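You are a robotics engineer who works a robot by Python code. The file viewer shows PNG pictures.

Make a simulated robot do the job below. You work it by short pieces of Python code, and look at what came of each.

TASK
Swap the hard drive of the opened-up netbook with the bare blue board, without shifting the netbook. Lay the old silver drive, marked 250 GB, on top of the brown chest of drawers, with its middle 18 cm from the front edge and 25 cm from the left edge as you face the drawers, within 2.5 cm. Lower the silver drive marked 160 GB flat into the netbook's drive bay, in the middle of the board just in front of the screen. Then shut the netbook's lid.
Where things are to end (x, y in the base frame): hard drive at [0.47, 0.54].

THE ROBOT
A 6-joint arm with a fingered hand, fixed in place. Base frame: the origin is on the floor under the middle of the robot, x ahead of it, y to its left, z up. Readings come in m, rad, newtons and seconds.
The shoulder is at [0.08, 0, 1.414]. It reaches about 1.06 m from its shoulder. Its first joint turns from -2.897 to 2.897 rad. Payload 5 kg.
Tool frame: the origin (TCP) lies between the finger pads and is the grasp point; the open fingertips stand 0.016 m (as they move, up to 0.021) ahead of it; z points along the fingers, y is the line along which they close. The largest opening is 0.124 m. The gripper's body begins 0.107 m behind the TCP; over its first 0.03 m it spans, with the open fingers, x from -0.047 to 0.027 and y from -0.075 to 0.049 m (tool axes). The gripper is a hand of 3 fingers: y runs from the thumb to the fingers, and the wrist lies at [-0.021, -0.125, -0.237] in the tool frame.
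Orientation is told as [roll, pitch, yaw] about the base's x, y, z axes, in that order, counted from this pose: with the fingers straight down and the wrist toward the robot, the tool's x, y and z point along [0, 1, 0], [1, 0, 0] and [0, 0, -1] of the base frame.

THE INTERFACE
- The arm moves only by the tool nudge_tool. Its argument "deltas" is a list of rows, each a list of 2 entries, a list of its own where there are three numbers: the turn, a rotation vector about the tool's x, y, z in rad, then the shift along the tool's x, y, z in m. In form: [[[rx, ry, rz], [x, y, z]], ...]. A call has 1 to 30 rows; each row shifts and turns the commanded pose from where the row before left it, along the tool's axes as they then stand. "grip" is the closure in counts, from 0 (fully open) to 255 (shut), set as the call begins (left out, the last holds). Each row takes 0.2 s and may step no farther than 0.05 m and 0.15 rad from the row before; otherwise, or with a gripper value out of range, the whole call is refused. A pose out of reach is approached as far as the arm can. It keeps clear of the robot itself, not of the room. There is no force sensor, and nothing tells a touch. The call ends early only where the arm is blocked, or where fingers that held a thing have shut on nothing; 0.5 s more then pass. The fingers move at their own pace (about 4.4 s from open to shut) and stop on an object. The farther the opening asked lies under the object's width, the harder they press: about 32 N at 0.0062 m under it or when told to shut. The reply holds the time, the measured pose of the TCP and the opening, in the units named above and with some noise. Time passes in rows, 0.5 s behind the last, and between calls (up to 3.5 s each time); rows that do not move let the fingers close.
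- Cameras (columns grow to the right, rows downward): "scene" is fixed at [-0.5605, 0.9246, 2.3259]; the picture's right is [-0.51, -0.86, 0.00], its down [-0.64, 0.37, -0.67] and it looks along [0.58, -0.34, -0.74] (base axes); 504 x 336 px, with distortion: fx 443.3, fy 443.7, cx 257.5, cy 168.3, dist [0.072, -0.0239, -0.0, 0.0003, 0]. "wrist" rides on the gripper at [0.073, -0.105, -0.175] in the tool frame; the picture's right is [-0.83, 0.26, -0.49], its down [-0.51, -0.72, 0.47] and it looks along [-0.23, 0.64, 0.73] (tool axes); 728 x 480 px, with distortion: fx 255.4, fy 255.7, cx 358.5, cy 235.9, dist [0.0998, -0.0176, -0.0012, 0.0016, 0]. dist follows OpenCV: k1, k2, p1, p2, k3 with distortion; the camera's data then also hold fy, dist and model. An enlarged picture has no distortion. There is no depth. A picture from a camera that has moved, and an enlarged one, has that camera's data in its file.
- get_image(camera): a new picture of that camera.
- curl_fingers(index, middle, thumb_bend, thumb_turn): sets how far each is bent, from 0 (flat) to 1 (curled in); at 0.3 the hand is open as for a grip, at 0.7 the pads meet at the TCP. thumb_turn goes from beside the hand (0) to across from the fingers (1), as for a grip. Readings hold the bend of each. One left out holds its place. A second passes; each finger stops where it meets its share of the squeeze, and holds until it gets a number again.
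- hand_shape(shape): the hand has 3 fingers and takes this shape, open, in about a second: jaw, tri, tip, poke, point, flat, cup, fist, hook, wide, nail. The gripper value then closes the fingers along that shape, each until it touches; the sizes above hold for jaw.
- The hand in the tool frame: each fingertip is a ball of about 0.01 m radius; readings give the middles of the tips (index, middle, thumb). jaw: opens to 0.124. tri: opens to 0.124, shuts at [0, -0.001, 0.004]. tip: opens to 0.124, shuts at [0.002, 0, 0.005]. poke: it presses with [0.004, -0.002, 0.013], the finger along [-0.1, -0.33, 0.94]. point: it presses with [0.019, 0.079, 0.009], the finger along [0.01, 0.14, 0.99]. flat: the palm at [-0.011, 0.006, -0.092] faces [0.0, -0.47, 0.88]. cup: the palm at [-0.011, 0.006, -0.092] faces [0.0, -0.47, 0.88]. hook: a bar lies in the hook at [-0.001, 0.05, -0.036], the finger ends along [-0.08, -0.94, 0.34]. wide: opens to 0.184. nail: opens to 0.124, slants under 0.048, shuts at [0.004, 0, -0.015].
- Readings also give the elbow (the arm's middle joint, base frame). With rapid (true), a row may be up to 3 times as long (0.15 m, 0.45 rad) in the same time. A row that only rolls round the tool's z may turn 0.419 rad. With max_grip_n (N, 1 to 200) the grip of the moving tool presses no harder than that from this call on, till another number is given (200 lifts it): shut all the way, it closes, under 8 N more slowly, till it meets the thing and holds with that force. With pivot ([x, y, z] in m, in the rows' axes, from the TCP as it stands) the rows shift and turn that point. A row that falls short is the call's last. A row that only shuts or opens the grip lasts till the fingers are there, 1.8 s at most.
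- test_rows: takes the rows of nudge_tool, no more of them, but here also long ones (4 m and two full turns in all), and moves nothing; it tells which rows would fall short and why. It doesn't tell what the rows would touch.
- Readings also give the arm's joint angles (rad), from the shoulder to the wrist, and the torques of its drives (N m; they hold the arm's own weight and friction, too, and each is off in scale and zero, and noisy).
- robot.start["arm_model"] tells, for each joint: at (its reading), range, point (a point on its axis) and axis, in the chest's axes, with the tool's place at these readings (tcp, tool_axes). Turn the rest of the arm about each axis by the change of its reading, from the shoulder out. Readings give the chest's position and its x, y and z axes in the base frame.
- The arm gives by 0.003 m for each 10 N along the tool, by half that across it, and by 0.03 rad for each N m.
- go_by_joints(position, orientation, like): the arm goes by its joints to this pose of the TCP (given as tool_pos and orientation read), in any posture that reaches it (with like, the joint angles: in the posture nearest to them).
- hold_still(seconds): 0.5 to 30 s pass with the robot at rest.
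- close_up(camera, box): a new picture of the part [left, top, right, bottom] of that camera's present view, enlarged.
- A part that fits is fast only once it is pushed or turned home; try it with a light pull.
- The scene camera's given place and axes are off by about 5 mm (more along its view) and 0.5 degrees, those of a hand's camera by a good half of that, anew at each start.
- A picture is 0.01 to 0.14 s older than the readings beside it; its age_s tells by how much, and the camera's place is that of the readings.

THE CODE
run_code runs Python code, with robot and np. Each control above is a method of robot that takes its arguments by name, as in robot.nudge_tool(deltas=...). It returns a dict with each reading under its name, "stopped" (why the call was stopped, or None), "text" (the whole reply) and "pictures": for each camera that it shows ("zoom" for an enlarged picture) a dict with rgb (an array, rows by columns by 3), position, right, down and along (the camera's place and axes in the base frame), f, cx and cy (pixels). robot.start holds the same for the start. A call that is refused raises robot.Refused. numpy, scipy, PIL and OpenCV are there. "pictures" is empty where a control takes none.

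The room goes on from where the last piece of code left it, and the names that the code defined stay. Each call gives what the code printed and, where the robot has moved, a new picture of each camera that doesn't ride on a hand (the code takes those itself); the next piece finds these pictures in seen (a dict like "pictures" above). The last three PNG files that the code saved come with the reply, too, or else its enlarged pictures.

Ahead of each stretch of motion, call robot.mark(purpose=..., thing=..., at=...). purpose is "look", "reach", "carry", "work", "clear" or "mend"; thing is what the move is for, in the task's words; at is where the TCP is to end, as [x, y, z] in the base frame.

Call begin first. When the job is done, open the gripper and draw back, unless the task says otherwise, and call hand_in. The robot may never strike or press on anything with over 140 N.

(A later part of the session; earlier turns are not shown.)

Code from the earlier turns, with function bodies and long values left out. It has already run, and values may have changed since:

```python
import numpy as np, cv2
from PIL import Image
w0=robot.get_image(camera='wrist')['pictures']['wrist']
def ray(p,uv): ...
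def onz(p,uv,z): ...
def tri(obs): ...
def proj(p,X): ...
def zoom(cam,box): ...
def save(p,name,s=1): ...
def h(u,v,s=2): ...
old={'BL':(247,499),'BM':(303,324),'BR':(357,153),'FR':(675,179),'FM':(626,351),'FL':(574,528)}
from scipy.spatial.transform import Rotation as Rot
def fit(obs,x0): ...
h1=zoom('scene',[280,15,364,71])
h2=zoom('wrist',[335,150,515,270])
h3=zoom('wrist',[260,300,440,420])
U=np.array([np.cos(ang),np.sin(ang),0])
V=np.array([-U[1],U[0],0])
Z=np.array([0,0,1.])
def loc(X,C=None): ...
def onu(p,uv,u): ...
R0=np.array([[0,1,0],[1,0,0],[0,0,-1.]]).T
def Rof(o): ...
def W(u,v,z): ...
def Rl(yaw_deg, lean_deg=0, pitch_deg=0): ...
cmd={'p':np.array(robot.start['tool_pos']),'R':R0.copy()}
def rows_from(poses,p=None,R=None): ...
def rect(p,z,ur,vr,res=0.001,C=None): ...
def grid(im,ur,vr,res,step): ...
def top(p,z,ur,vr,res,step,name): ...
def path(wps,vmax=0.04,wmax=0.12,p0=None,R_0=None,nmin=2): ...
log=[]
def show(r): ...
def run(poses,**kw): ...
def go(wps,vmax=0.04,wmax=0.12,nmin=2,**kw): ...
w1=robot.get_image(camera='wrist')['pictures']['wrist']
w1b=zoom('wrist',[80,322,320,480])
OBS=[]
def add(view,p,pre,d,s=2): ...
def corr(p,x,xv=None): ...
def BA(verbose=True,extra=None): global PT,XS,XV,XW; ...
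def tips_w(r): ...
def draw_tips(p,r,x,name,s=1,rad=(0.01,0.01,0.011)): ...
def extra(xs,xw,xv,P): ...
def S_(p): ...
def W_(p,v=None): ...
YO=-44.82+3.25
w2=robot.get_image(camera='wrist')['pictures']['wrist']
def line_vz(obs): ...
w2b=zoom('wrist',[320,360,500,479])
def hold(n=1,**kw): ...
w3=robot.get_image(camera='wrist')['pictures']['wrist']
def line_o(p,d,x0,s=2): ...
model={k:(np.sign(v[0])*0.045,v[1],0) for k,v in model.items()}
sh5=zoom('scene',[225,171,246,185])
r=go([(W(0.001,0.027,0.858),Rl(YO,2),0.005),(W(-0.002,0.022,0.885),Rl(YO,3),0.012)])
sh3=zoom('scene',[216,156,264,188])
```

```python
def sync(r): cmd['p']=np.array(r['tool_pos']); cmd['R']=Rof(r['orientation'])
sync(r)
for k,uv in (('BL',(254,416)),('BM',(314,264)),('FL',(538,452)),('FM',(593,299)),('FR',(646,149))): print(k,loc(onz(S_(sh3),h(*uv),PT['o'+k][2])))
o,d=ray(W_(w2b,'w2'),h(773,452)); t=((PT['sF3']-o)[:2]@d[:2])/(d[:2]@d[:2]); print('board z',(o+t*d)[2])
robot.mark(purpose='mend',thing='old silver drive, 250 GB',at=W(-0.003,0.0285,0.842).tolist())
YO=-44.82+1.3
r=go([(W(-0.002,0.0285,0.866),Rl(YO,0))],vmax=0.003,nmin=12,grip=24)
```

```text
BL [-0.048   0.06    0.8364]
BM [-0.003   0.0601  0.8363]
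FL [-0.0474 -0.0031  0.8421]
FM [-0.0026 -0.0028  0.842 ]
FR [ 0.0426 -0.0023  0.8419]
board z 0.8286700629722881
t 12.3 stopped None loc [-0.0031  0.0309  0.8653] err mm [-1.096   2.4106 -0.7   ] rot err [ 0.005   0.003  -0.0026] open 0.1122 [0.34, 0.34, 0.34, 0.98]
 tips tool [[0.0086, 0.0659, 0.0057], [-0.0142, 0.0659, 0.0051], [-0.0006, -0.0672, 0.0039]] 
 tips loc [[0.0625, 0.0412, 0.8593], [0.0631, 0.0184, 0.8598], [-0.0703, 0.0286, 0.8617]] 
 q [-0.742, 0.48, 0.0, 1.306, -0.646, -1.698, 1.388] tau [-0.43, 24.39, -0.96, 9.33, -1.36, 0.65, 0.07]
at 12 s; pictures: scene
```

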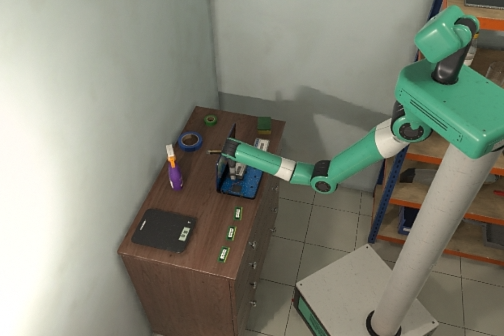

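```python
r=go([(W(-0.0015,0.0275,0.8415),Rl(YO,0))],vmax=0.008)
sh5=zoom('scene',[225,171,246,185]); draw_tips(sh5,r,XS,'a.png',2)
```

```text
t 13.9 stopped None loc [-0.0042  0.0291  0.8453] err mm [-2.7332  1.5757  3.8   ] rot err [-0.      0.006   0.0004] open 0.1122 [0.34, 0.34, 0.34, 0.98]
 tips tool [[0.0086, 0.0659, 0.0057], [-0.0149, 0.0665, 0.0038], [0.0003, -0.0668, 0.0021]] 
 tips loc [[0.0615, 0.0392, 0.8397], [0.0626, 0.0157, 0.8414], [-0.071, 0.0279, 0.8432]] 
 q [-0.742, 0.475, 0.0, 1.257, -0.646, -1.653, 1.421] tau [-0.76, 19.9, -0.52, 6.07, -0.31, 0.24, -0.02]
at 14 s; pictures: scene, a.png
```

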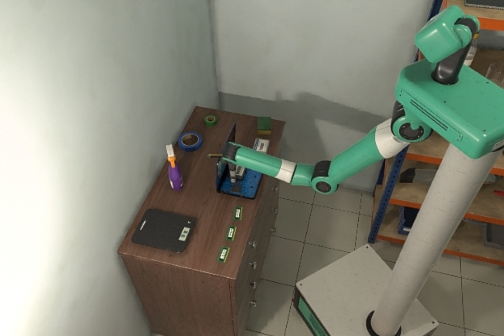

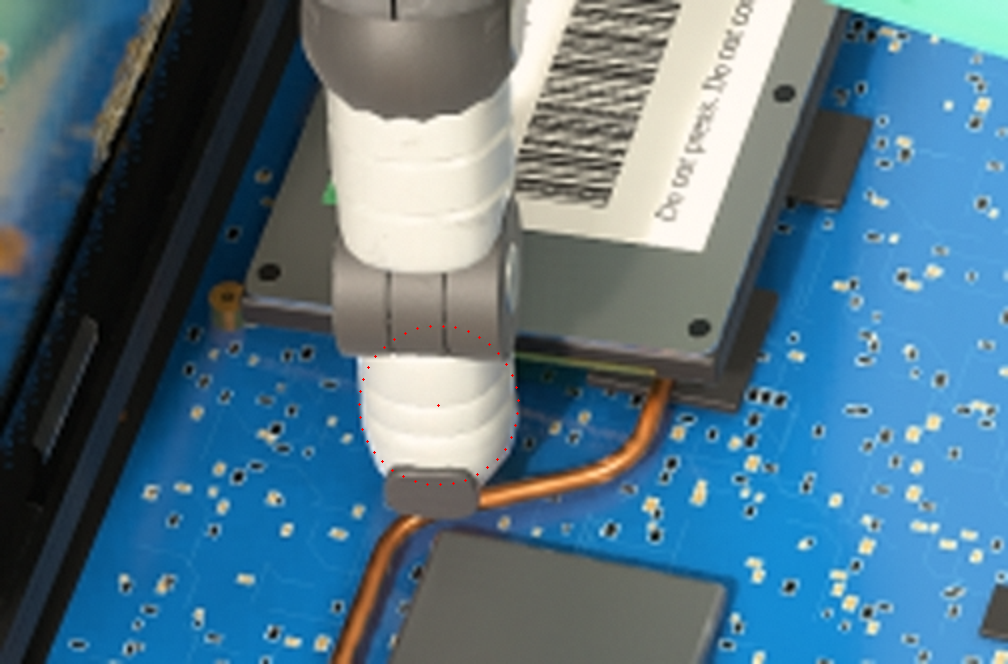

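```python
AM=robot.start['arm_model']
def jac(q):
    R=np.eye(3);t=np.zeros(3);ax=[];pt=[]
    for i in range(7):
        a=np.array(AM['axis'][i],float);p=np.array(AM['point'][i])
        ax.append(R@a);pt.append(R@p+t)
        Ri=Rot.from_rotvec(a*(q[i]-AM['at'][i])).as_matrix(); t=t+R@(p-Ri@p); R=R@Ri
    tcp=R@np.array(AM['tcp'])+t
    return np.array([np.r_[np.cross(a,tcp-p),a] for a,p in zip(ax,pt)]).T,tcp+[0,0,1.414],np.array(pt)+[0,0,1.414]
def wrench(r,r0):
    J,_,_=jac(r['joint angles']); d=np.array(r['joint torques'])-np.array(r0['joint torques']); i=[0,1,3,4,5,6]
    w=-np.linalg.solve(J[:,i].T,d[i]); return loc(w[:3],np.zeros(3)),loc(w[3:],np.zeros(3))
print(wrench(log[-1],log[-2])); print(wrench(log[3],log[1])); print(wrench(log[2],log[1]))
e1=zoom('scene',[238,175,247,181]); save(e1,'a.png',2)
for z in (0,-0.001,-0.007,-0.0095):
    print(z,(proj(S_(e1),[W(-0.0524,0.005,0.8414+z),W(-0.0524,-0.003,0.8421+z)])+0.5)*2-0.5)
print((proj(S_(e1),[W(-0.0474,-0.0031,0.8421)])+0.5)*2-0.5)
```

```text
(array([ 0.6041, -1.5539,  7.8453]), array([0.4466, 0.0284, 0.2805]))
(array([ 0.9644, -1.563 ,  2.8844]), array([0.5289, 0.4466, 0.3269]))
(array([ 0.6219,  0.5667, -0.0784]), array([-0.0953,  0.1258,  0.0046]))
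0 [[412.3852 337.8731]
 [467.5368 345.4431]]
-0.001 [[412.6004 342.5382]
 [467.7311 350.1097]]
-0.007 [[413.8881 370.4542]
 [468.894  378.0347]]
-0.0095 [[414.4228 382.0483]
 [469.377  389.6325]]
[[477.9659 319.1526]]
at 14 s; pictures: a.png
```

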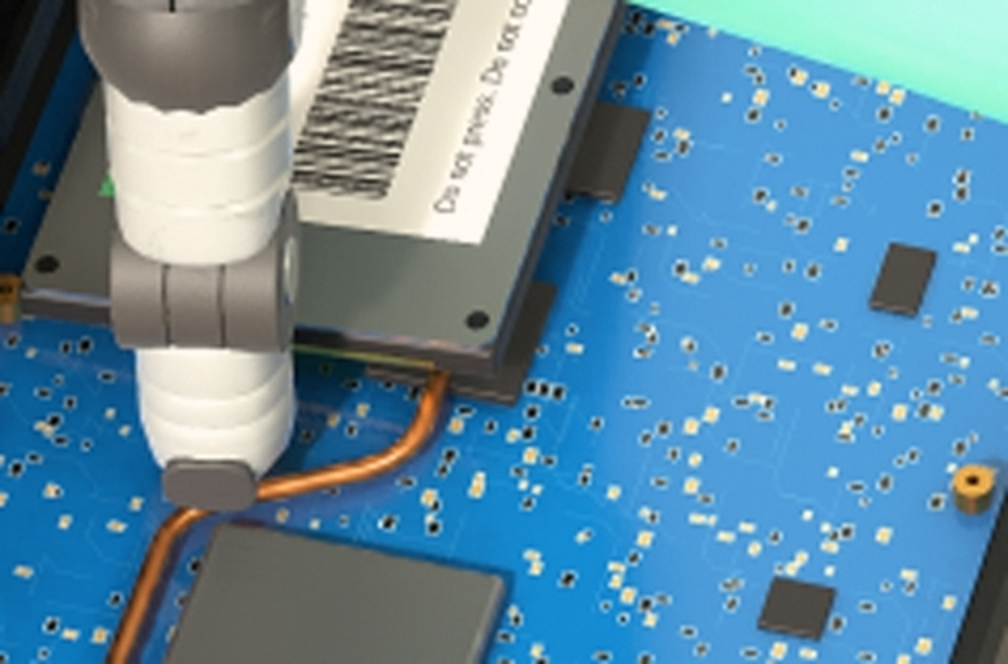

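```python
for rr in log: print(loc(rr['tool_pos']),loc(jac(rr['joint angles'])[1]),(loc(rr['tool_pos'])-loc(jac(rr['joint angles'])[1]))*1000)
for i in range(4):
    g=robot.get_image(camera='wrist'); print({k:g[k] for k in g if k in('time_s','tool_pos','orientation','opening','fingertips','joint torques')},g['pictures']['wrist']['position'])
w4=g['pictures']['wrist']; save(w4,'w4.png',1)
sh4=zoom('scene',[204,139,252,171]); save(sh4,'sh4.png',2)
```

```text
[ 0.1403 -0.0513  1.0209] [ 0.1412 -0.051   1.0224] [-0.8627 -0.3314 -1.4726]
[0.001  0.0248 0.8762] [0.0015 0.0252 0.876 ] [-0.5085 -0.3619  0.1572]
[-0.0006  0.0269  0.8451] [0.0004 0.0261 0.8462] [-1.0092  0.823  -1.121 ]
[-0.0004  0.0275  0.8472] [0.     0.0275 0.8476] [-0.4224  0.028  -0.3844]
[-0.0001  0.0211  0.8786] [-0.0008  0.0221  0.8777] [ 0.7326 -1.0076  0.8941]
[-0.0031  0.0309  0.8653] [-0.0038  0.0302  0.8664] [ 0.7047  0.6672 -1.0956]
[-0.0042  0.0291  0.8453] [-0.003   0.0305  0.8458] [-1.2811 -1.4209 -0.5329]
{} [0.5975 0.4575 1.0206]
{} [0.5975 0.4575 1.0206]
{} [0.5975 0.4575 1.0206]
{} [0.5975 0.4575 1.0206]
at 14 s; pictures: w4.png, sh4.png
```

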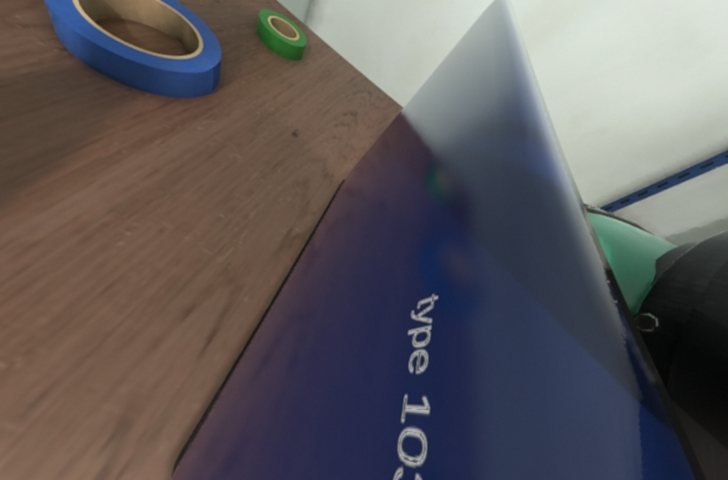

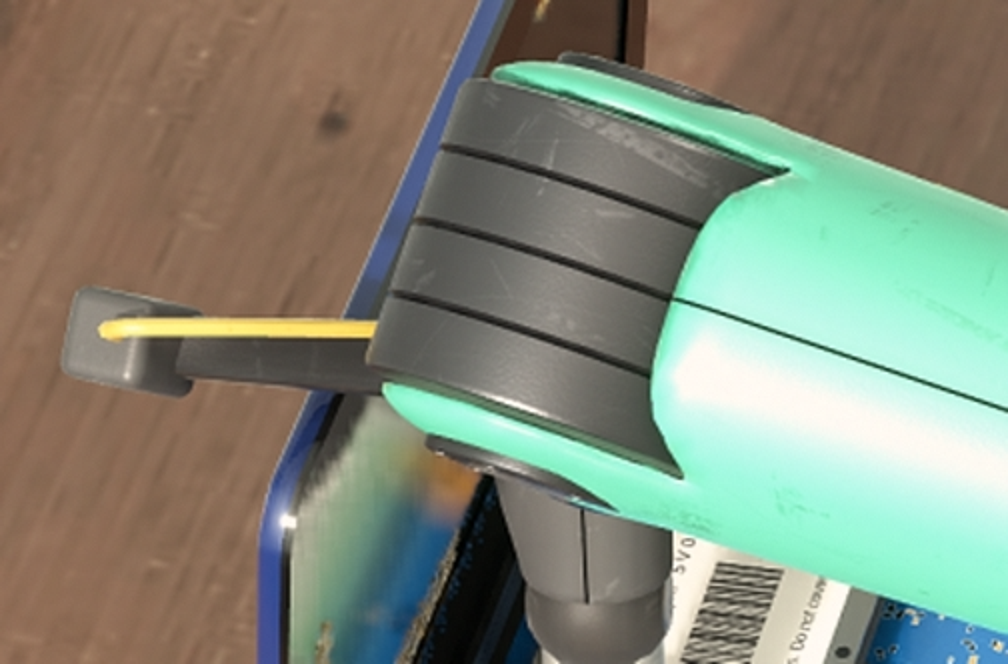

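```python
r=go([(W(-0.0005,0.027,0.8422),Rl(YO,0))],nmin=5,grip=255,max_grip_n=8)
print(wrench(r,log[5]))
sh5=zoom('scene',[225,171,246,185]); draw_tips(sh5,r,XS,'a.png',2)
```

```text
t 16.5 stopped None loc [-0.0041  0.0291  0.8458] err mm [-3.5917  2.0752  3.6   ] rot err [ 0.009   0.004  -0.0015] open 0.0912 [0.42, 0.41, 0.39, 0.99]
 tips tool [[0.0088, 0.0543, 0.0042], [-0.0146, 0.0538, 0.0031], [0.0, -0.0601, 0.0031]] 
 tips loc [[0.0499, 0.0392, 0.8411], [0.05, 0.0158, 0.8422], [-0.0642, 0.0276, 0.8432]] 
 q [-0.738, 0.476, 0.0, 1.258, -0.637, -1.656, 1.414] tau [0.45, 19.81, -0.68, 6.85, -1.14, 0.13, -0.04]
(array([-1.0251,  2.4669,  5.5668]), array([-0.2682,  0.1559, -0.13  ]))
at 17 s; pictures: scene, a.png
```

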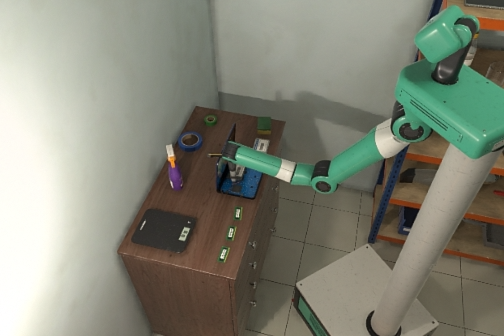

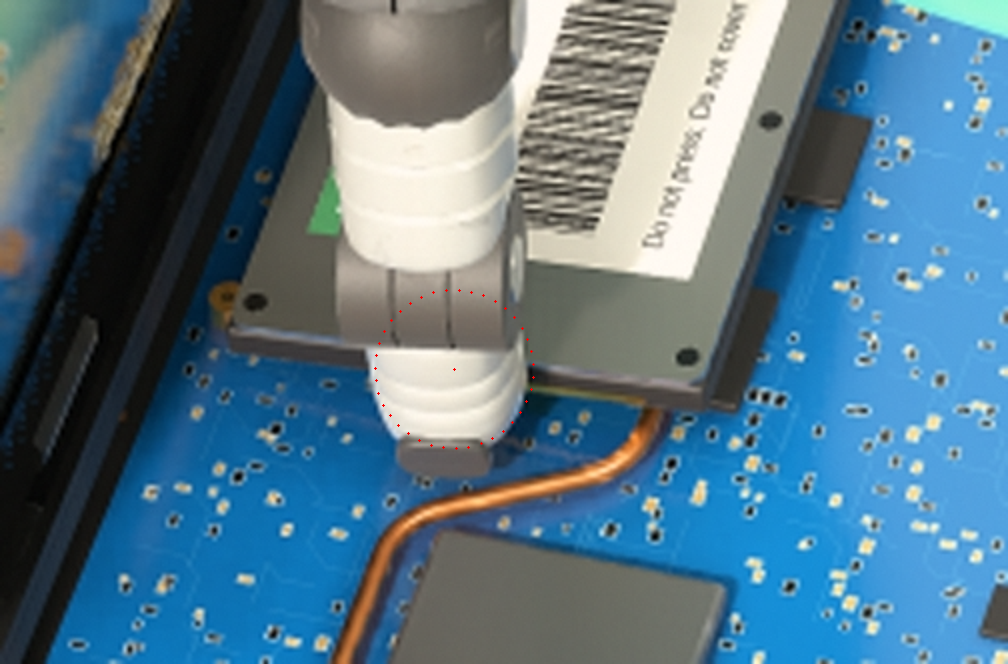

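```python
robot.mark(purpose='carry',thing='old silver drive, 250 GB',at=[0.47,0.54,0.837])
r=go([(W(-0.001,0.026,0.860),Rl(YO,0))],vmax=0.005)
if r['stopped']: sync(r)
sh5=zoom('scene',[225,168,246,182]); draw_tips(sh5,r,XS,'a.png',2)
```

```text
t 17.8 stopped stopped in row 6: the held thing left the tool; the commanded pose is now the measured one loc [-0.0013  0.0276  0.8595] err mm [-0.3387  1.5817 -0.5   ] rot err [-0.001  -0.002  -0.0036] open 0.0678 [0.49, 0.48, 0.47, 1.0]
 tips tool [[0.0081, 0.0409, 0.0048], [-0.0148, 0.0438, 0.0041], [0.0003, -0.0419, 0.004]] 
 tips loc [[0.0393, 0.0367, 0.8547], [0.0428, 0.0139, 0.8555], [-0.0432, 0.0268, 0.8555]] 
 q [-0.74, 0.473, 0.0, 1.297, -0.649, -1.686, 1.393] tau [-0.43, 24.21, -0.58, 8.78, -1.47, 0.47, 0.07]
time_s: 17.8
tool_pos: [0.6236, 0.3293, 0.8595]
orientation: [-0.002, -0.001, -0.756]
opening: 0.0678
shape: jaw
bend: [0.49, 0.48, 0.47, 1.0]
fingertips: [[0.0081, 0.0409, 0.0048], [-0.0148, 0.0438, 0.0041], [0.0003, -0.0419, 0.004]]
joint angles: [-0.74, 0.473, 0.0, 1.297, -0.649, -1.686, 1.393]
joint torques: [-0.43, 24.21, -0.58, 8.78, -1.47, 0.47, 0.07]
elbow: [0.2478, 0.1512, 1.0628]
joints allow a turn about the tool's z of: [1.047, -3.316]
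chest position: [-0.0, 0.0009, 1.414]
chest axes: [[1.0, 0.0004, 0.0], [-0.0004, 1.0, 0.0], [0.0, 0.0, 1.0]]
stopped in row 6: the held thing left the tool; the commanded pose is now the measured one
at 18 s; pictures: scene, a.png
```

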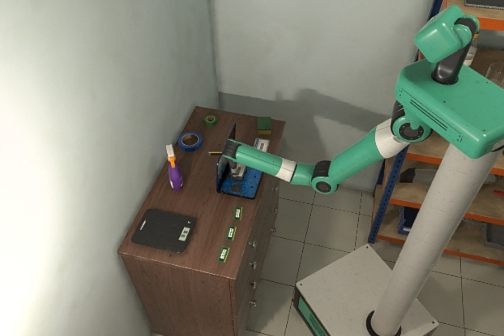

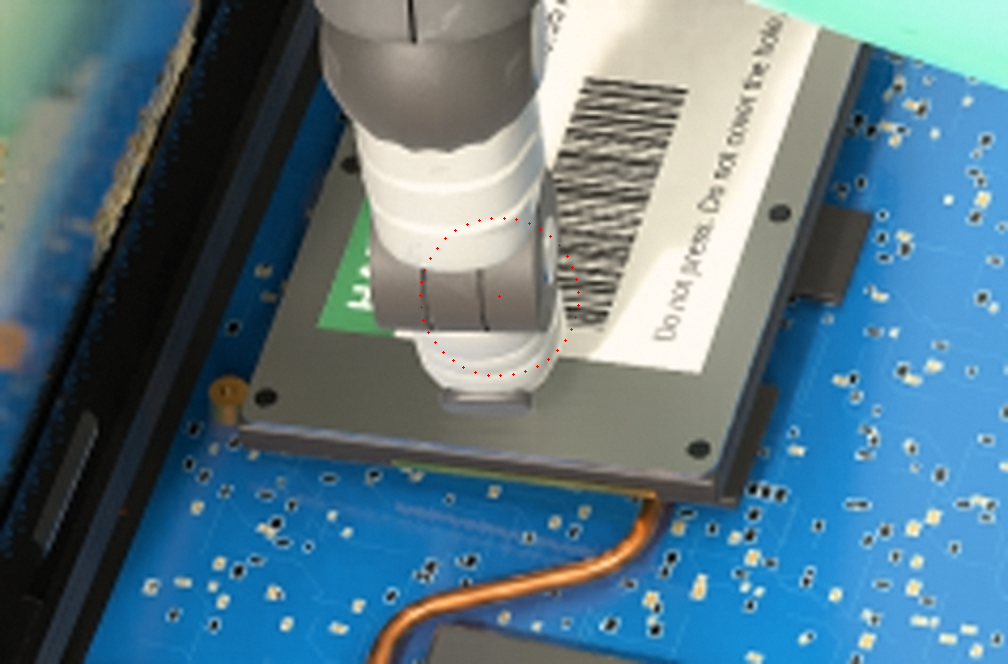

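```python
def tool(X,r): return (np.array(X)-np.array(r['tool_pos']))@Rof(r['orientation'])
st=robot.start
for n,a,p,b in (('idx PIP',(238,338),h2,(203,214)),('idx DIP',(224,394),h2,(151,266)),('th IP',(447,548),h3,(292,257)),('th MCP',(427,438),h3,(420,97)),('th nail far-left',(493,637),h3,(230,418)),('th nail far-right',(514,627),h3,(290,425)),('th nail near-left',(490,614),h3,(233,423)),('th nail near-right',(513,606),h3,(311,434))):
    X,e=tri([(S_(h1),h(*a)),(W_(p),b)]); print(n,tool(X,st),e)
def crop(p,box,s,name):
    im=Image.fromarray(p['rgb']).crop(box); im.resize((im.width*s,im.height*s),Image.BICUBIC).save(name)
crop(h1,(90,140,180,235),8,'a.png'); crop(h2,(105,160,345,400),4,'b.png'); crop(h1,(200,235,280,330),8,'c.png')
```

```text
idx PIP [ 0.022   0.0563 -0.0423] [0.0004, 0.0004]
idx DIP [ 0.0194  0.0654 -0.0129] [0.0006, 0.0006]
th IP [ 0.0147 -0.0664 -0.0236] [0.0003, 0.0003]
th MCP [ 0.0195 -0.0536 -0.0628] [0.0002, 0.0002]
th nail far-left [ 0.0043 -0.0841  0.0069] [0.0002, 0.0002]
th nail far-right [-0.0066 -0.0817  0.0081] [0.0003, 0.0003]
th nail near-left [ 0.0083 -0.086  -0.0055] [0.0, 0.0]
th nail near-right [-0.0051 -0.0828 -0.0023] [0.0006, 0.0006]
at 18 s; pictures: a.png, b.png, c.png
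```

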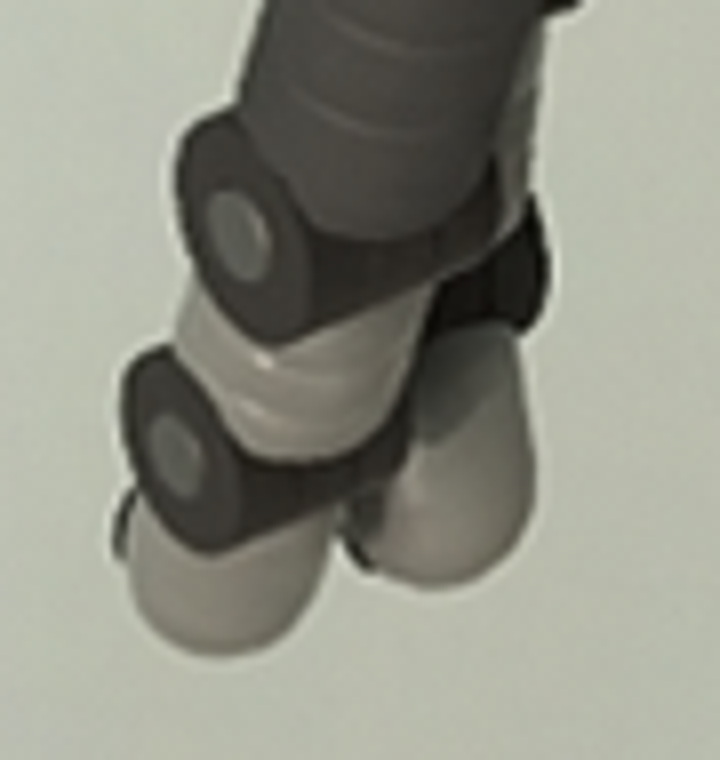

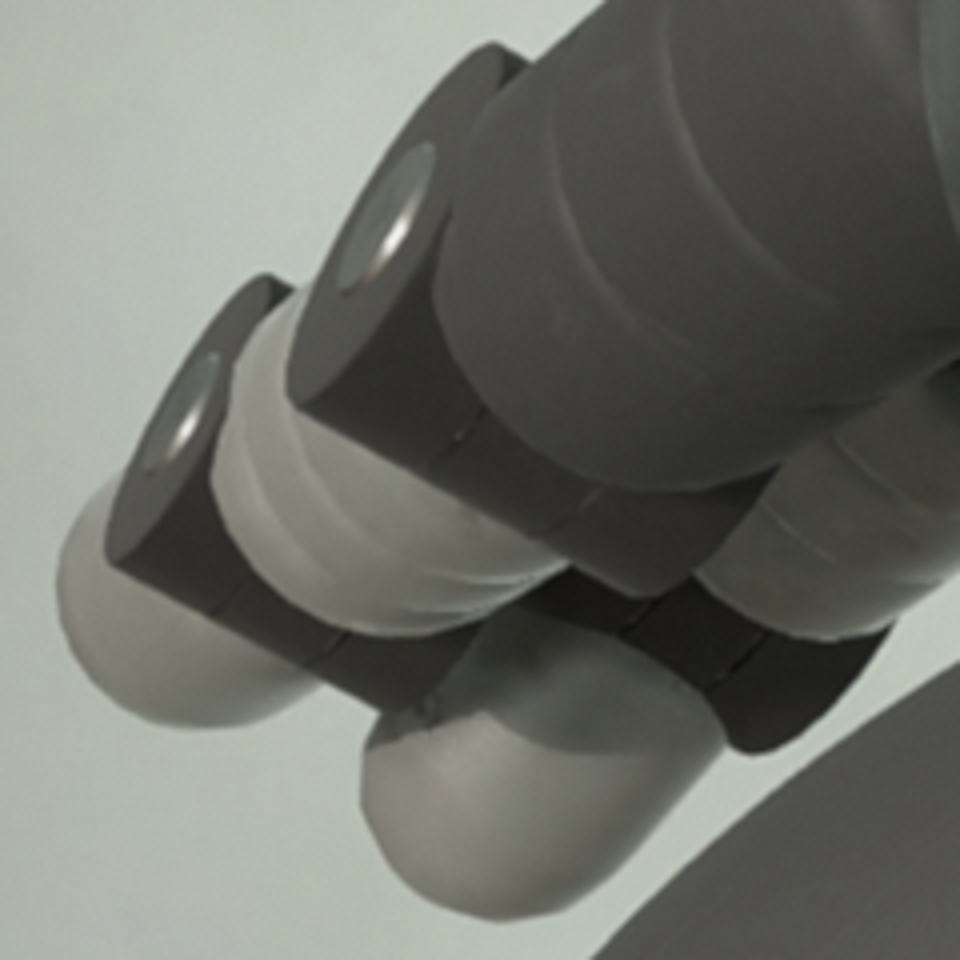

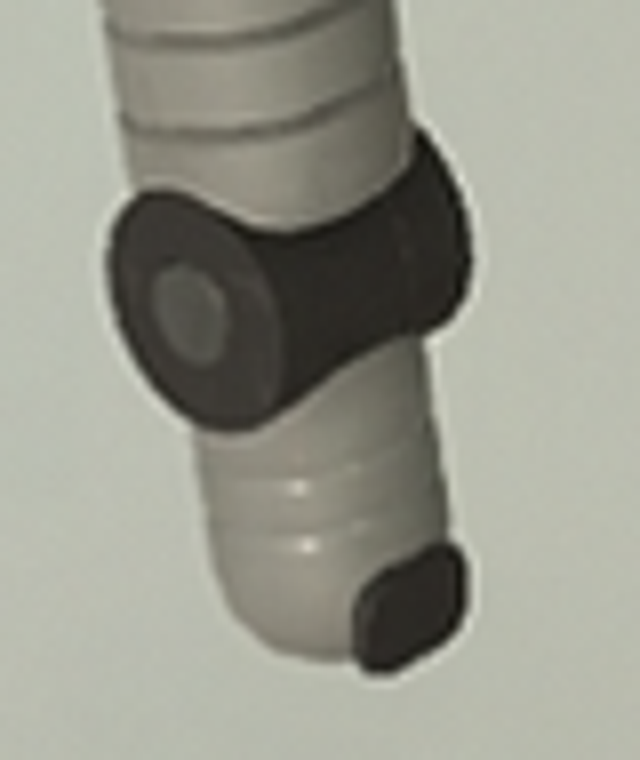

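```python
def hyp(r,tau0,pts):
    J,tcp,_=jac(r['joint angles']); R=Rof(r['orientation']); i=[0,1,3,4,5,6]; sg=np.array([.25,.25,.25,.08,.08,.04])
    d=(np.array(r['joint torques'])-tau0)[i]; B=np.array([U,V,Z]).T
    A=np.hstack([-(J[:3]+np.cross(J[3:].T,R@np.array(p)).T)[:,i].T@B for p in pts])
    lam=np.diag(np.tile([.3,.3,.05],len(pts)))
    x=np.linalg.lstsq(np.vstack([A/sg[:,None],lam]),np.r_[d/sg,np.zeros(len(lam))],rcond=None)[0]
    return x.round(1),round(float(np.sum(((A@x-d)/sg)**2)),1)
tau0=(np.array(log[5]['joint torques'])+np.array(log[8]['joint torques']))/2
TH=(0,-0.067,0.014);MI=(-0.015,0.066,0.015);IN=(0.008,0.066,0.015);BRK=(0.04,-0.105,-0.168)
for j in (6,7):
    for n,p in (('thumb',[TH]),('mid',[MI]),('brk',[BRK]),('th+mid',[TH,MI]),('brk+mid',[BRK,MI])): print(j,n,hyp(log[j],tau0,p))
tau1=(np.array(log[1]['joint torques'])+np.array(log[4]['joint torques']))/2
for j in (2,3):
    for n,p in (('thumb',[TH]),('mid',[MI]),('brk',[BRK]),('th+mid',[TH,MI]),('brk+mid',[BRK,MI])): print(j,n,hyp(log[j],tau1,p))
sd2=zoom('scene',[190,115,310,205]); save(sd2,'sd2.png',2)
w5=robot.get_image(camera='wrist')['pictures']['wrist']; save(w5,'w5.png',1)
```

```text
6 thumb (array([ 1.9, -0.1,  7.4]), 21.7)
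6 mid (array([-0. ,  0.4,  6.6]), 9.4)
6 brk (array([ 1. , -3.1,  8.1]), 151.2)
6 th+mid (array([0.3, 0.3, 2.6, 0.3, 0. , 4.4]), 0.6)
6 brk+mid (array([ 0.1, -0.7,  2.2,  0.5,  0.2,  5.1]), 0.0)
7 thumb (array([-0.6,  0.8,  6.2]), 11.3)
7 mid (array([-2. ,  1.2,  5.3]), 22.0)
7 brk (array([-1.1,  1.5,  5.5]), 19.6)
7 th+mid (array([-0.6,  0.7,  3.6, -0.6,  0.5,  2.2]), 2.9)
7 brk+mid (array([-0.4,  2.2,  2.3, -0.9,  0.3,  2.9]), 1.0)
2 thumb (array([0.2, 0.1, 0.2]), 1.8)
2 mid (array([ 0.1, -0. ,  0.3]), 2.0)
2 brk (array([ 0.2,  0.9, -0.2]), 1.2)
2 th+mid (array([ 0. ,  0.3, -0.2, -0. , -0.2,  0.4]), 1.4)
2 brk+mid (array([ 0.2,  1.5, -0.7, -0.1, -0.2,  0.5]), 0.0)
3 thumb (array([0.4, 0.7, 2.2]), 1.3)
3 mid (array([-0.1,  0.5,  1.9]), 15.9)
3 brk (array([ 0.5, -0. ,  2.7]), 3.6)
3 th+mid (array([ 0.3,  0.7,  2.6,  0.2, -0.1, -0.4]), 1.0)
3 brk+mid (array([ 0.2, -0.5,  2.5,  0.4,  0.3,  0.1]), 0.9)
at 20 s; pictures: sd2.png, w5.png
```

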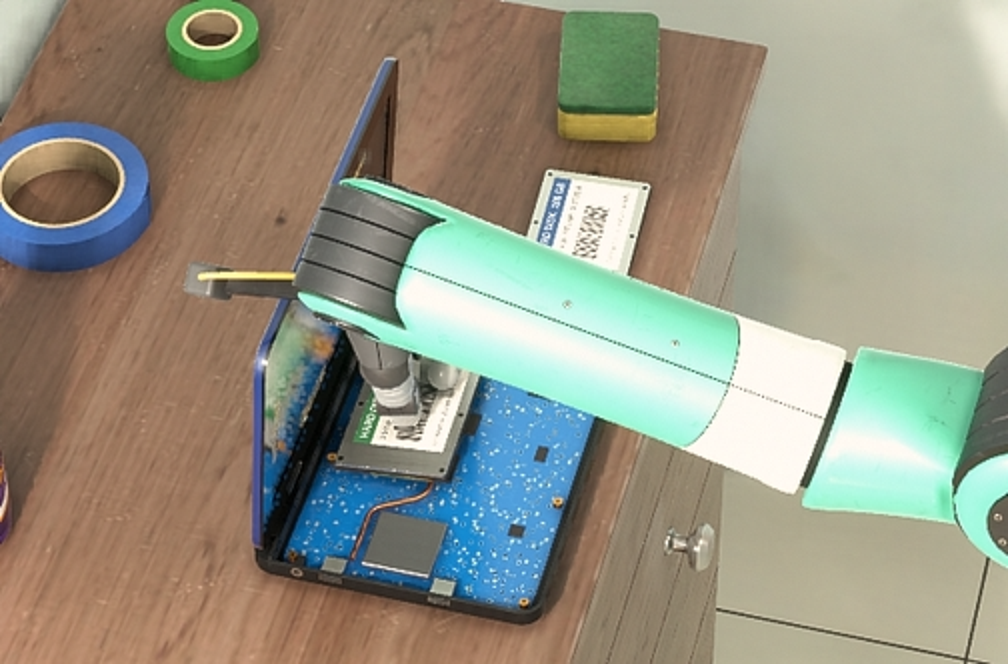

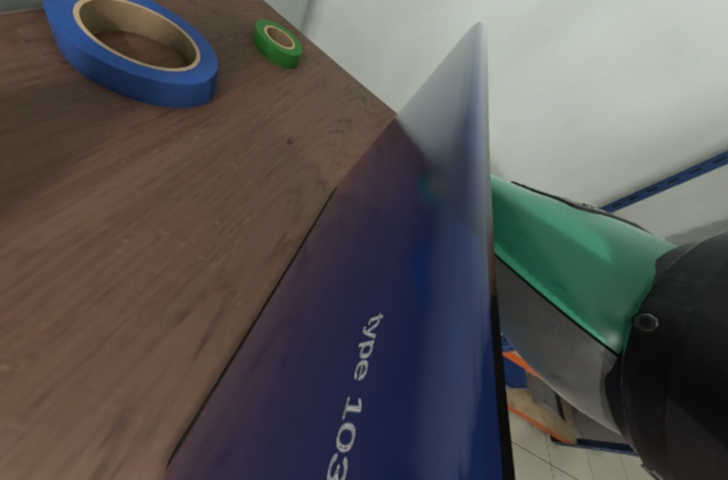

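```python
def camM(p): return np.array([p['right'],p['down'],p['along']]).T
M0=R0.T@camM(w0); tcp0=np.array(AM['tcp'])+[0,0.0008,1.414]
off0=R0.T@(w0['position']-tcp0); print('cam offset',off0)
OFF=np.array([0.073,-0.105,-0.175])
def truepose(p):
    R=Rot.from_matrix(camM(p)@M0.T).as_matrix(); return p['position']-R@OFF,R
for n,p in (('w0',w0),('w1',w1),('w2',w2),('w3',w3),('w4',w4),('w5',w5)):
    t,R=truepose(p); print(n,loc(t),np.degrees(Rot.from_matrix(R@R0.T).as_euler('xyz')))
t,R=truepose(w5)
rr={'tool_pos':t,'orientation':Rot.from_matrix(R@R0.T).as_euler('xyz'),'fingertips':[[0.008,0.01,0.005],[-0.016,0.01,0.005],[0,-0.011,0.004]]}
sh6=zoom('scene',[225,160,249,176]); draw_tips(sh6,rr,XS,'a.png',2); save(sh6,'b.png',2)
```

```text
cam offset [ 0.0737 -0.1054 -0.175 ]
w0 [ 0.3835 -0.1995  1.2118] [-0.  0.  0.]
w1 [ 0.139  -0.0495  1.023 ] [  4.7715   0.1309 -40.1078]
w2 [-0.0011  0.0257  0.8757] [  2.3069  -0.0754 -41.3006]
w3 [-0.0017  0.0291  0.847 ] [  1.9493   0.0943 -41.3411]
w4 [-0.0035  0.0307  0.8452] [  0.3534  -0.0357 -43.49  ]
w5 [-0.0023  0.0286  0.8595] [ -0.0298  -0.1259 -43.3773]
at 20 s; pictures: a.png, b.png
```

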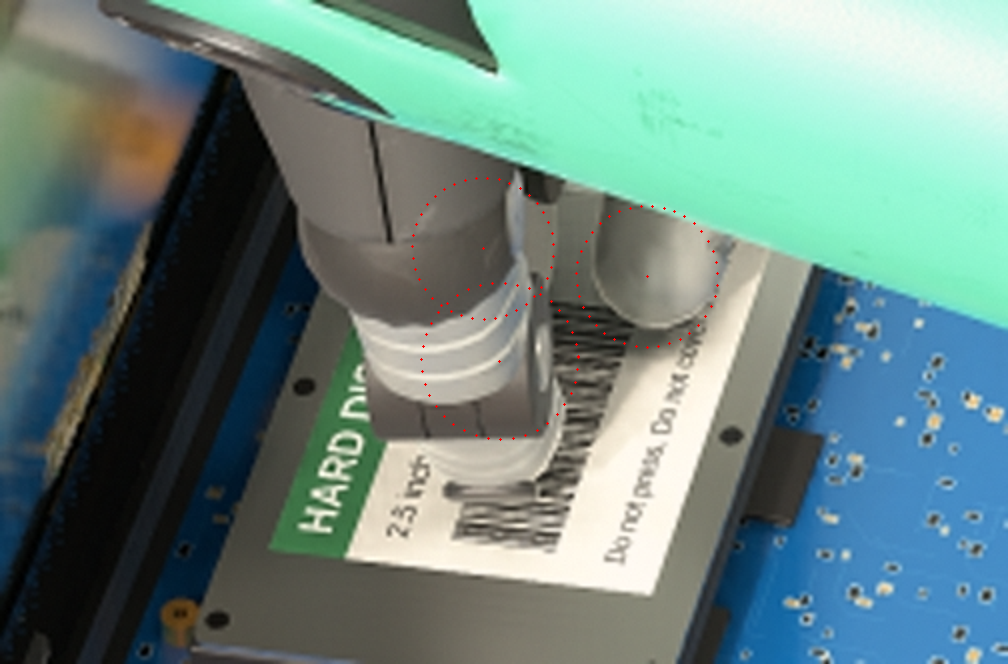

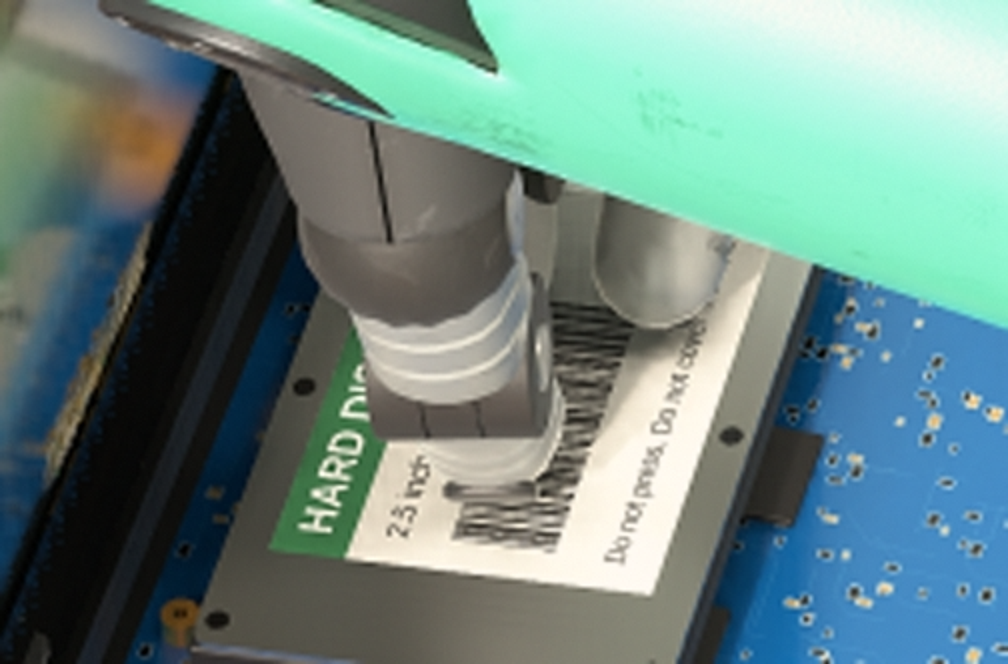

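```python
r=robot.hold_still(seconds=0.5); log.append(r); show(r)
w5=robot.get_image(camera='wrist')['pictures']['wrist']; t,R=truepose(w5); print(loc(t))
rr={'tool_pos':t,'orientation':Rot.from_matrix(R@R0.T).as_euler('xyz'),'fingertips':r['fingertips']}
sh6=zoom('scene',[225,160,249,176]); draw_tips(sh6,rr,XS,'a.png',2)
```

```text
t 20.3 stopped None loc [-0.0015  0.0276  0.8595] err mm [-0.1414  0.0004  0.    ] rot err [0. 0. 0.] open 0.0 [0.7, 0.71, 0.7, 1.0]
 tips tool [[0.0077, 0.007, 0.0044], [-0.0145, 0.006, 0.0048], [-0.0002, -0.0095, 0.0041]] 
 tips loc [[0.0053, 0.0355, 0.8551], [0.0049, 0.0132, 0.8547], [-0.011, 0.0271, 0.8554]] 
 q [-0.74, 0.473, 0.0, 1.297, -0.651, -1.686, 1.393] tau [-0.16, 24.27, -0.6, 9.21, -1.35, 0.57, 0.1]
[-0.0023  0.0286  0.8595]
at 20 s; pictures: scene, a.png
```

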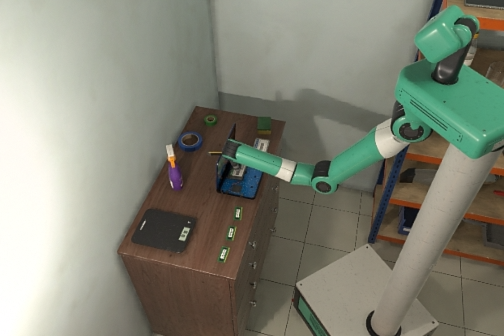

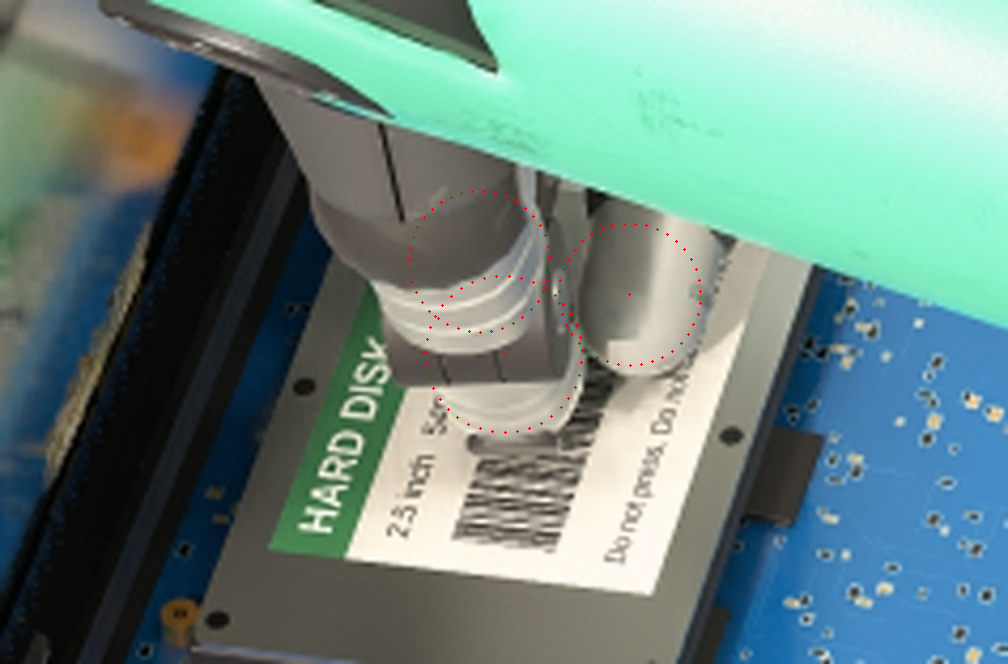

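```python
OFF=np.array([0.0733,-0.1053,-0.175])
t,R=truepose(w0); t0=t+np.array([[0.0091,0.0713,0.004],[-0.0158,0.0718,0.005],[0,-0.0722,0.0022]])@R.T
t,R=truepose(w5); t5=t+np.array(r['fingertips'])@R.T
def extra(xs,xw,xv,P):
    r=[]
    r.append((proj(corr(h2,xw),t0[:2])-[(156,305),(233,353)]).ravel()/2.5)
    r.append((proj(corr(h3,xw),t0[2])-[(287,345)]).ravel()/5)
    r.append((proj(corr(h1,xs),t0)-[h(236,418),h(289,402),h(482,607)]).ravel()/1.5)
    r.append((proj(corr(sh6,xs),t5[1:])-[h(642,313),h(512,368)]).ravel()/2.5)
    r.append([(np.linalg.norm(P['nBL']-P['nBR'])-0.09)/0.0005])
    for v in xv: r.append(xv[v]/[.0002,.0002,.0002,.0004,.0004,.0004])
    return r
BA(extra=extra)
for k,uv in (('BL',(218,620)),('BM',(304,386)),('FM',(731,435))): print(k,loc(onz(S_(sh6),h(*uv),PT['o'+k][2])))
```

```text
cost 37.5266105623926 106 XS [ 0.0005  0.0011 -0.0001 -0.0057  0.0004  0.0022] XW [ 0.0016 -0.0014 -0.0034 -0.0008 -0.0109 -0.0005] +- [0.0005 0.0006 0.0009 0.0018 0.0011 0.0011]
cFR [ 0.386  -0.1087  0.8218] [0.0015 0.001  0.0026]
nBL [ 0.1323 -0.0029  0.8287] [0.0005 0.0005 0.0007]
nBM [ 0.1773 -0.0008  0.8287] [0.0005 0.0005 0.0007]
nBR [0.2222 0.0013 0.8287] [0.0005 0.0005 0.0007]
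nFL [ 0.1353 -0.0659  0.8287] [0.0005 0.0005 0.0007]
nFM [ 0.1803 -0.0638  0.8287] [0.0005 0.0005 0.0007]
nFR [ 0.2252 -0.0617  0.8287] [0.0005 0.0005 0.0007]
oBL [-0.0462  0.0562  0.8387] [0.0005 0.0005 0.0008]
oBM [-0.0012  0.0588  0.8386] [0.0005 0.0005 0.0008]
oBR [0.0437 0.0613 0.8385] [0.0005 0.0005 0.0008]
oFL [-0.0426 -0.0064  0.8443] [0.0005 0.0005 0.0008]
oFM [ 0.0024 -0.0039  0.8442] [0.0005 0.0005 0.0008]
oFR [ 0.0473 -0.0014  0.8441] [0.0005 0.0005 0.0007]
sB2 [0.0348 0.066  0.8346] [0.0005 0.0005 0.0007]
sB3 [-0.0504  0.0664  0.8345] [0.0006 0.0006 0.0007]
sBL [-0.1284  0.0666  0.8345] [0.0007 0.0006 0.0007]
sBR [0.1079 0.0659 0.8345] [0.0005 0.0005 0.0007]
sF2 [ 0.0343 -0.0739  0.8346] [0.0005 0.0005 0.0007]
sF3 [-0.051  -0.0738  0.8346] [0.0005 0.0006 0.0007]
sFL [-0.129  -0.0738  0.8345] [0.0006 0.0007 0.0007]
sFR [ 0.1073 -0.0741  0.8345] [0.0005 0.0005 0.0007]
BL [-0.0535  0.0596  0.8387]
BM [-0.0084  0.0605  0.8386]
FM [-0.0072 -0.0022  0.8442]
at 20 s; pictures: none, as the robot has not moved
```

```python
def wimg():
    return robot.get_image(camera='wrist')['pictures']['wrist']
def state(r):
    w=wimg(); t,R=truepose(w)
    rr=dict(r); rr['tool_pos']=t; rr['orientation']=Rot.from_matrix(R@R0.T).as_euler('xyz')
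    print(' true',loc(t),'err',(loc(t)-loc(cmd['p']))*1000,'tips',loc(tips_w(rr)).round(4).tolist()); return rr,w
cmd['p'],cmd['R']=truepose(w5)
tau0=(np.array(log[5]['joint torques'])+np.array(log[8]['joint torques'])+np.array(log[9]['joint torques']))/3
robot.mark(purpose='mend',thing='old silver drive, 250 GB',at=W(-0.002,0.028,0.854).tolist())
r=go([(cmd['p']-0.0055*Z,cmd['R'])],vmax=0.004,grip=225)
rr,w=state(r)
tp=np.array(r['fingertips'])+[0,0,0.012]
print(hyp(r,tau0,[tp[2]]),hyp(r,tau0,[tp[1]]))
sh6=zoom('scene',[225,163,252,181]); draw_tips(sh6,rr,XS,'a.png',2)
```

```text
t 22.0 stopped None loc [-0.0016  0.0277  0.8544] err mm [ 0.3418 -0.6212  0.4393] rot err [ 0.0011  0.0005 -0.0011] open 0.0137 [0.66, 0.66, 0.66, 1.0]
 tips tool [[0.0088, 0.0164, 0.0048], [-0.0161, 0.0156, 0.0042], [0.0002, -0.0189, 0.0044]] 
 tips loc [[0.0145, 0.037, 0.8496], [0.0144, 0.012, 0.8502], [-0.0205, 0.0274, 0.85]] 
 q [-0.74, 0.473, 0.0, 1.286, -0.649, -1.679, 1.398] tau [0.41, 21.88, -1.15, 7.16, -0.74, 0.62, 0.08]
 true [-0.0019  0.0297  0.8567] err [0.0159 1.3061 2.6913] tips [[0.0142, 0.0389, 0.8519], [0.0141, 0.014, 0.8524], [-0.0208, 0.0294, 0.8522]]
(array([-0.4, -1. ,  5.4]), 13.2) (array([-0.8, -0.7,  5.2]), 6.5)
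at 22 s; pictures: scene, a.png
```

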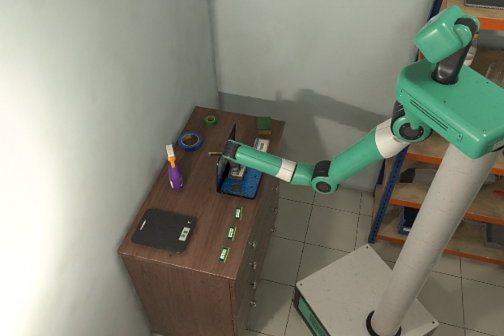

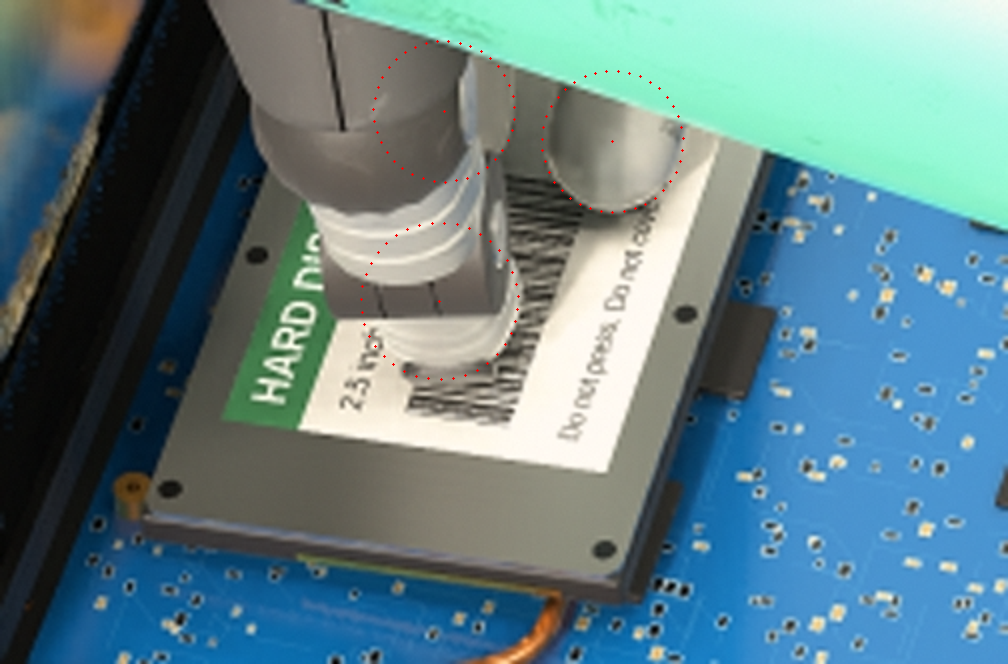

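```python
tgt=cmd['p']+0.010*U-0.019*V+0.002*Z
robot.mark(purpose='mend',thing='old silver drive, 250 GB',at=tgt.tolist())
r=go([(tgt,cmd['R'])],vmax=0.006)
rr,w=state(r)
tp=np.array(r['fingertips'])+[0,0,0.012]
print(hyp(r,tau0,[tp[2]]),hyp(r,tau0,[tp[1]]))
sh6=zoom('scene',[225,161,255,181]); draw_tips(sh6,rr,XS,'a.png',2)
```

```text
t 23.7 stopped None loc [0.0084 0.0076 0.8547] err mm [ 0.3196 -1.7344 -1.2607] rot err [ 0.0011 -0.0015 -0.0011] open 0.0167 [0.66, 0.65, 0.64, 1.0]
 tips tool [[0.0088, 0.0164, 0.0048], [-0.0164, 0.0164, 0.0054], [-0.001, -0.0179, 0.0031]] 
 tips loc [[0.0245, 0.0168, 0.8499], [0.0252, -0.0084, 0.8493], [-0.0095, 0.0061, 0.8516]] 
 q [-0.721, 0.422, 0.0, 1.368, -0.649, -1.693, 1.365] tau [-0.77, 23.24, -0.77, 8.35, -1.44, 0.59, 0.04]
 true [0.0072 0.0085 0.856 ] err [-0.8038 -0.8443  0.0145] tips [[0.0234, 0.0177, 0.8512], [0.024, -0.0075, 0.8506], [-0.0106, 0.007, 0.8529]]
(array([-0.3, -0. ,  1.5]), 10.4) (array([-0.3,  0. ,  1.4]), 13.0)
at 24 s; pictures: scene, a.png
```

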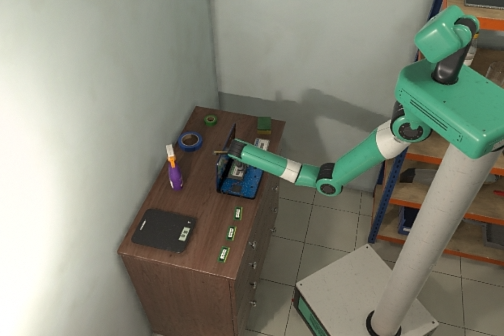

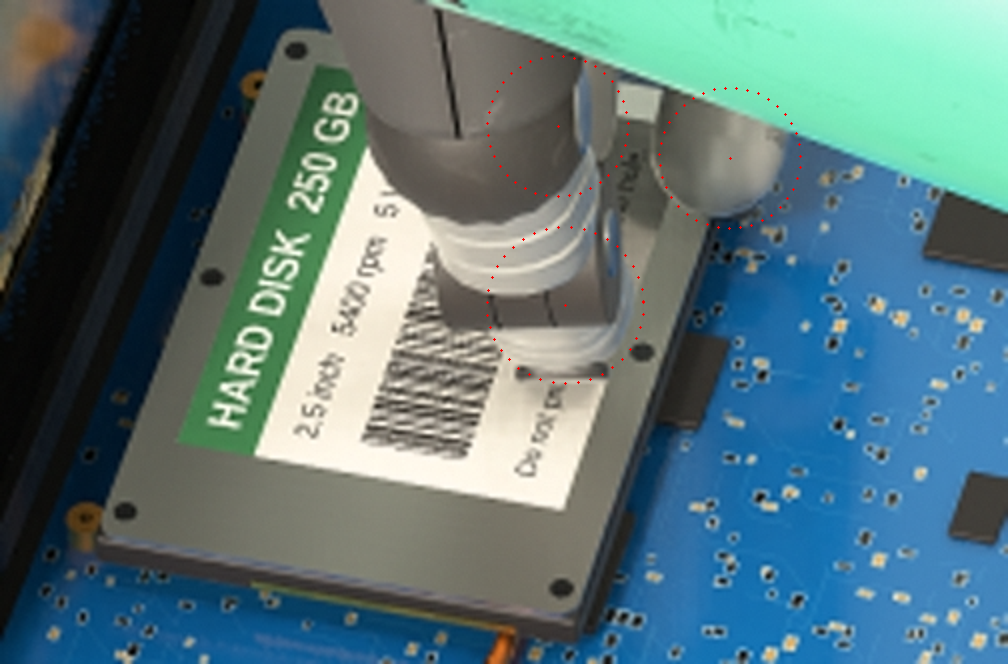

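```python
dd={'BL':(125,511),'BM':(212,277),'BR':(295,50),'FM':(642,352),'FL':(562,587)}
for k,uv in dd.items(): print(k,loc(onz(S_(sh6),h(*uv),PT['o'+k][2])))
print(line_o(S_(sh6),dd,[0.62,0.33,0.84,-0.78,0,-0.08]))
for rr_ in log[-5:]: print(loc(rr_['tool_pos']),loc(jac(rr_['joint angles'])[1]))
save(w,'w.png',2)
```

```text
BL [-0.0512  0.0601  0.8387]
BM [-0.0059  0.0609  0.8386]
BR [0.0392 0.0619 0.8385]
FM [-0.0094 -0.0036  0.8442]
FL [-0.0541 -0.0045  0.8443]
(array([-0.0083,  0.0284,  0.8425]), array([ 1.1182,  0.1053, -0.2414]), np.float64(0.24906179405155626))
[-0.0041  0.0291  0.8458] [-0.0027  0.0299  0.8456]
[-0.0013  0.0276  0.8595] [-0.0018  0.0275  0.8593]
[-0.0015  0.0276  0.8595] [-0.0013  0.0274  0.8596]
[-0.0016  0.0277  0.8544] [-0.0016  0.0273  0.8553]
[0.0084 0.0076 0.8547] [0.0083 0.0073 0.8557]
at 24 s; pictures: w.png
```

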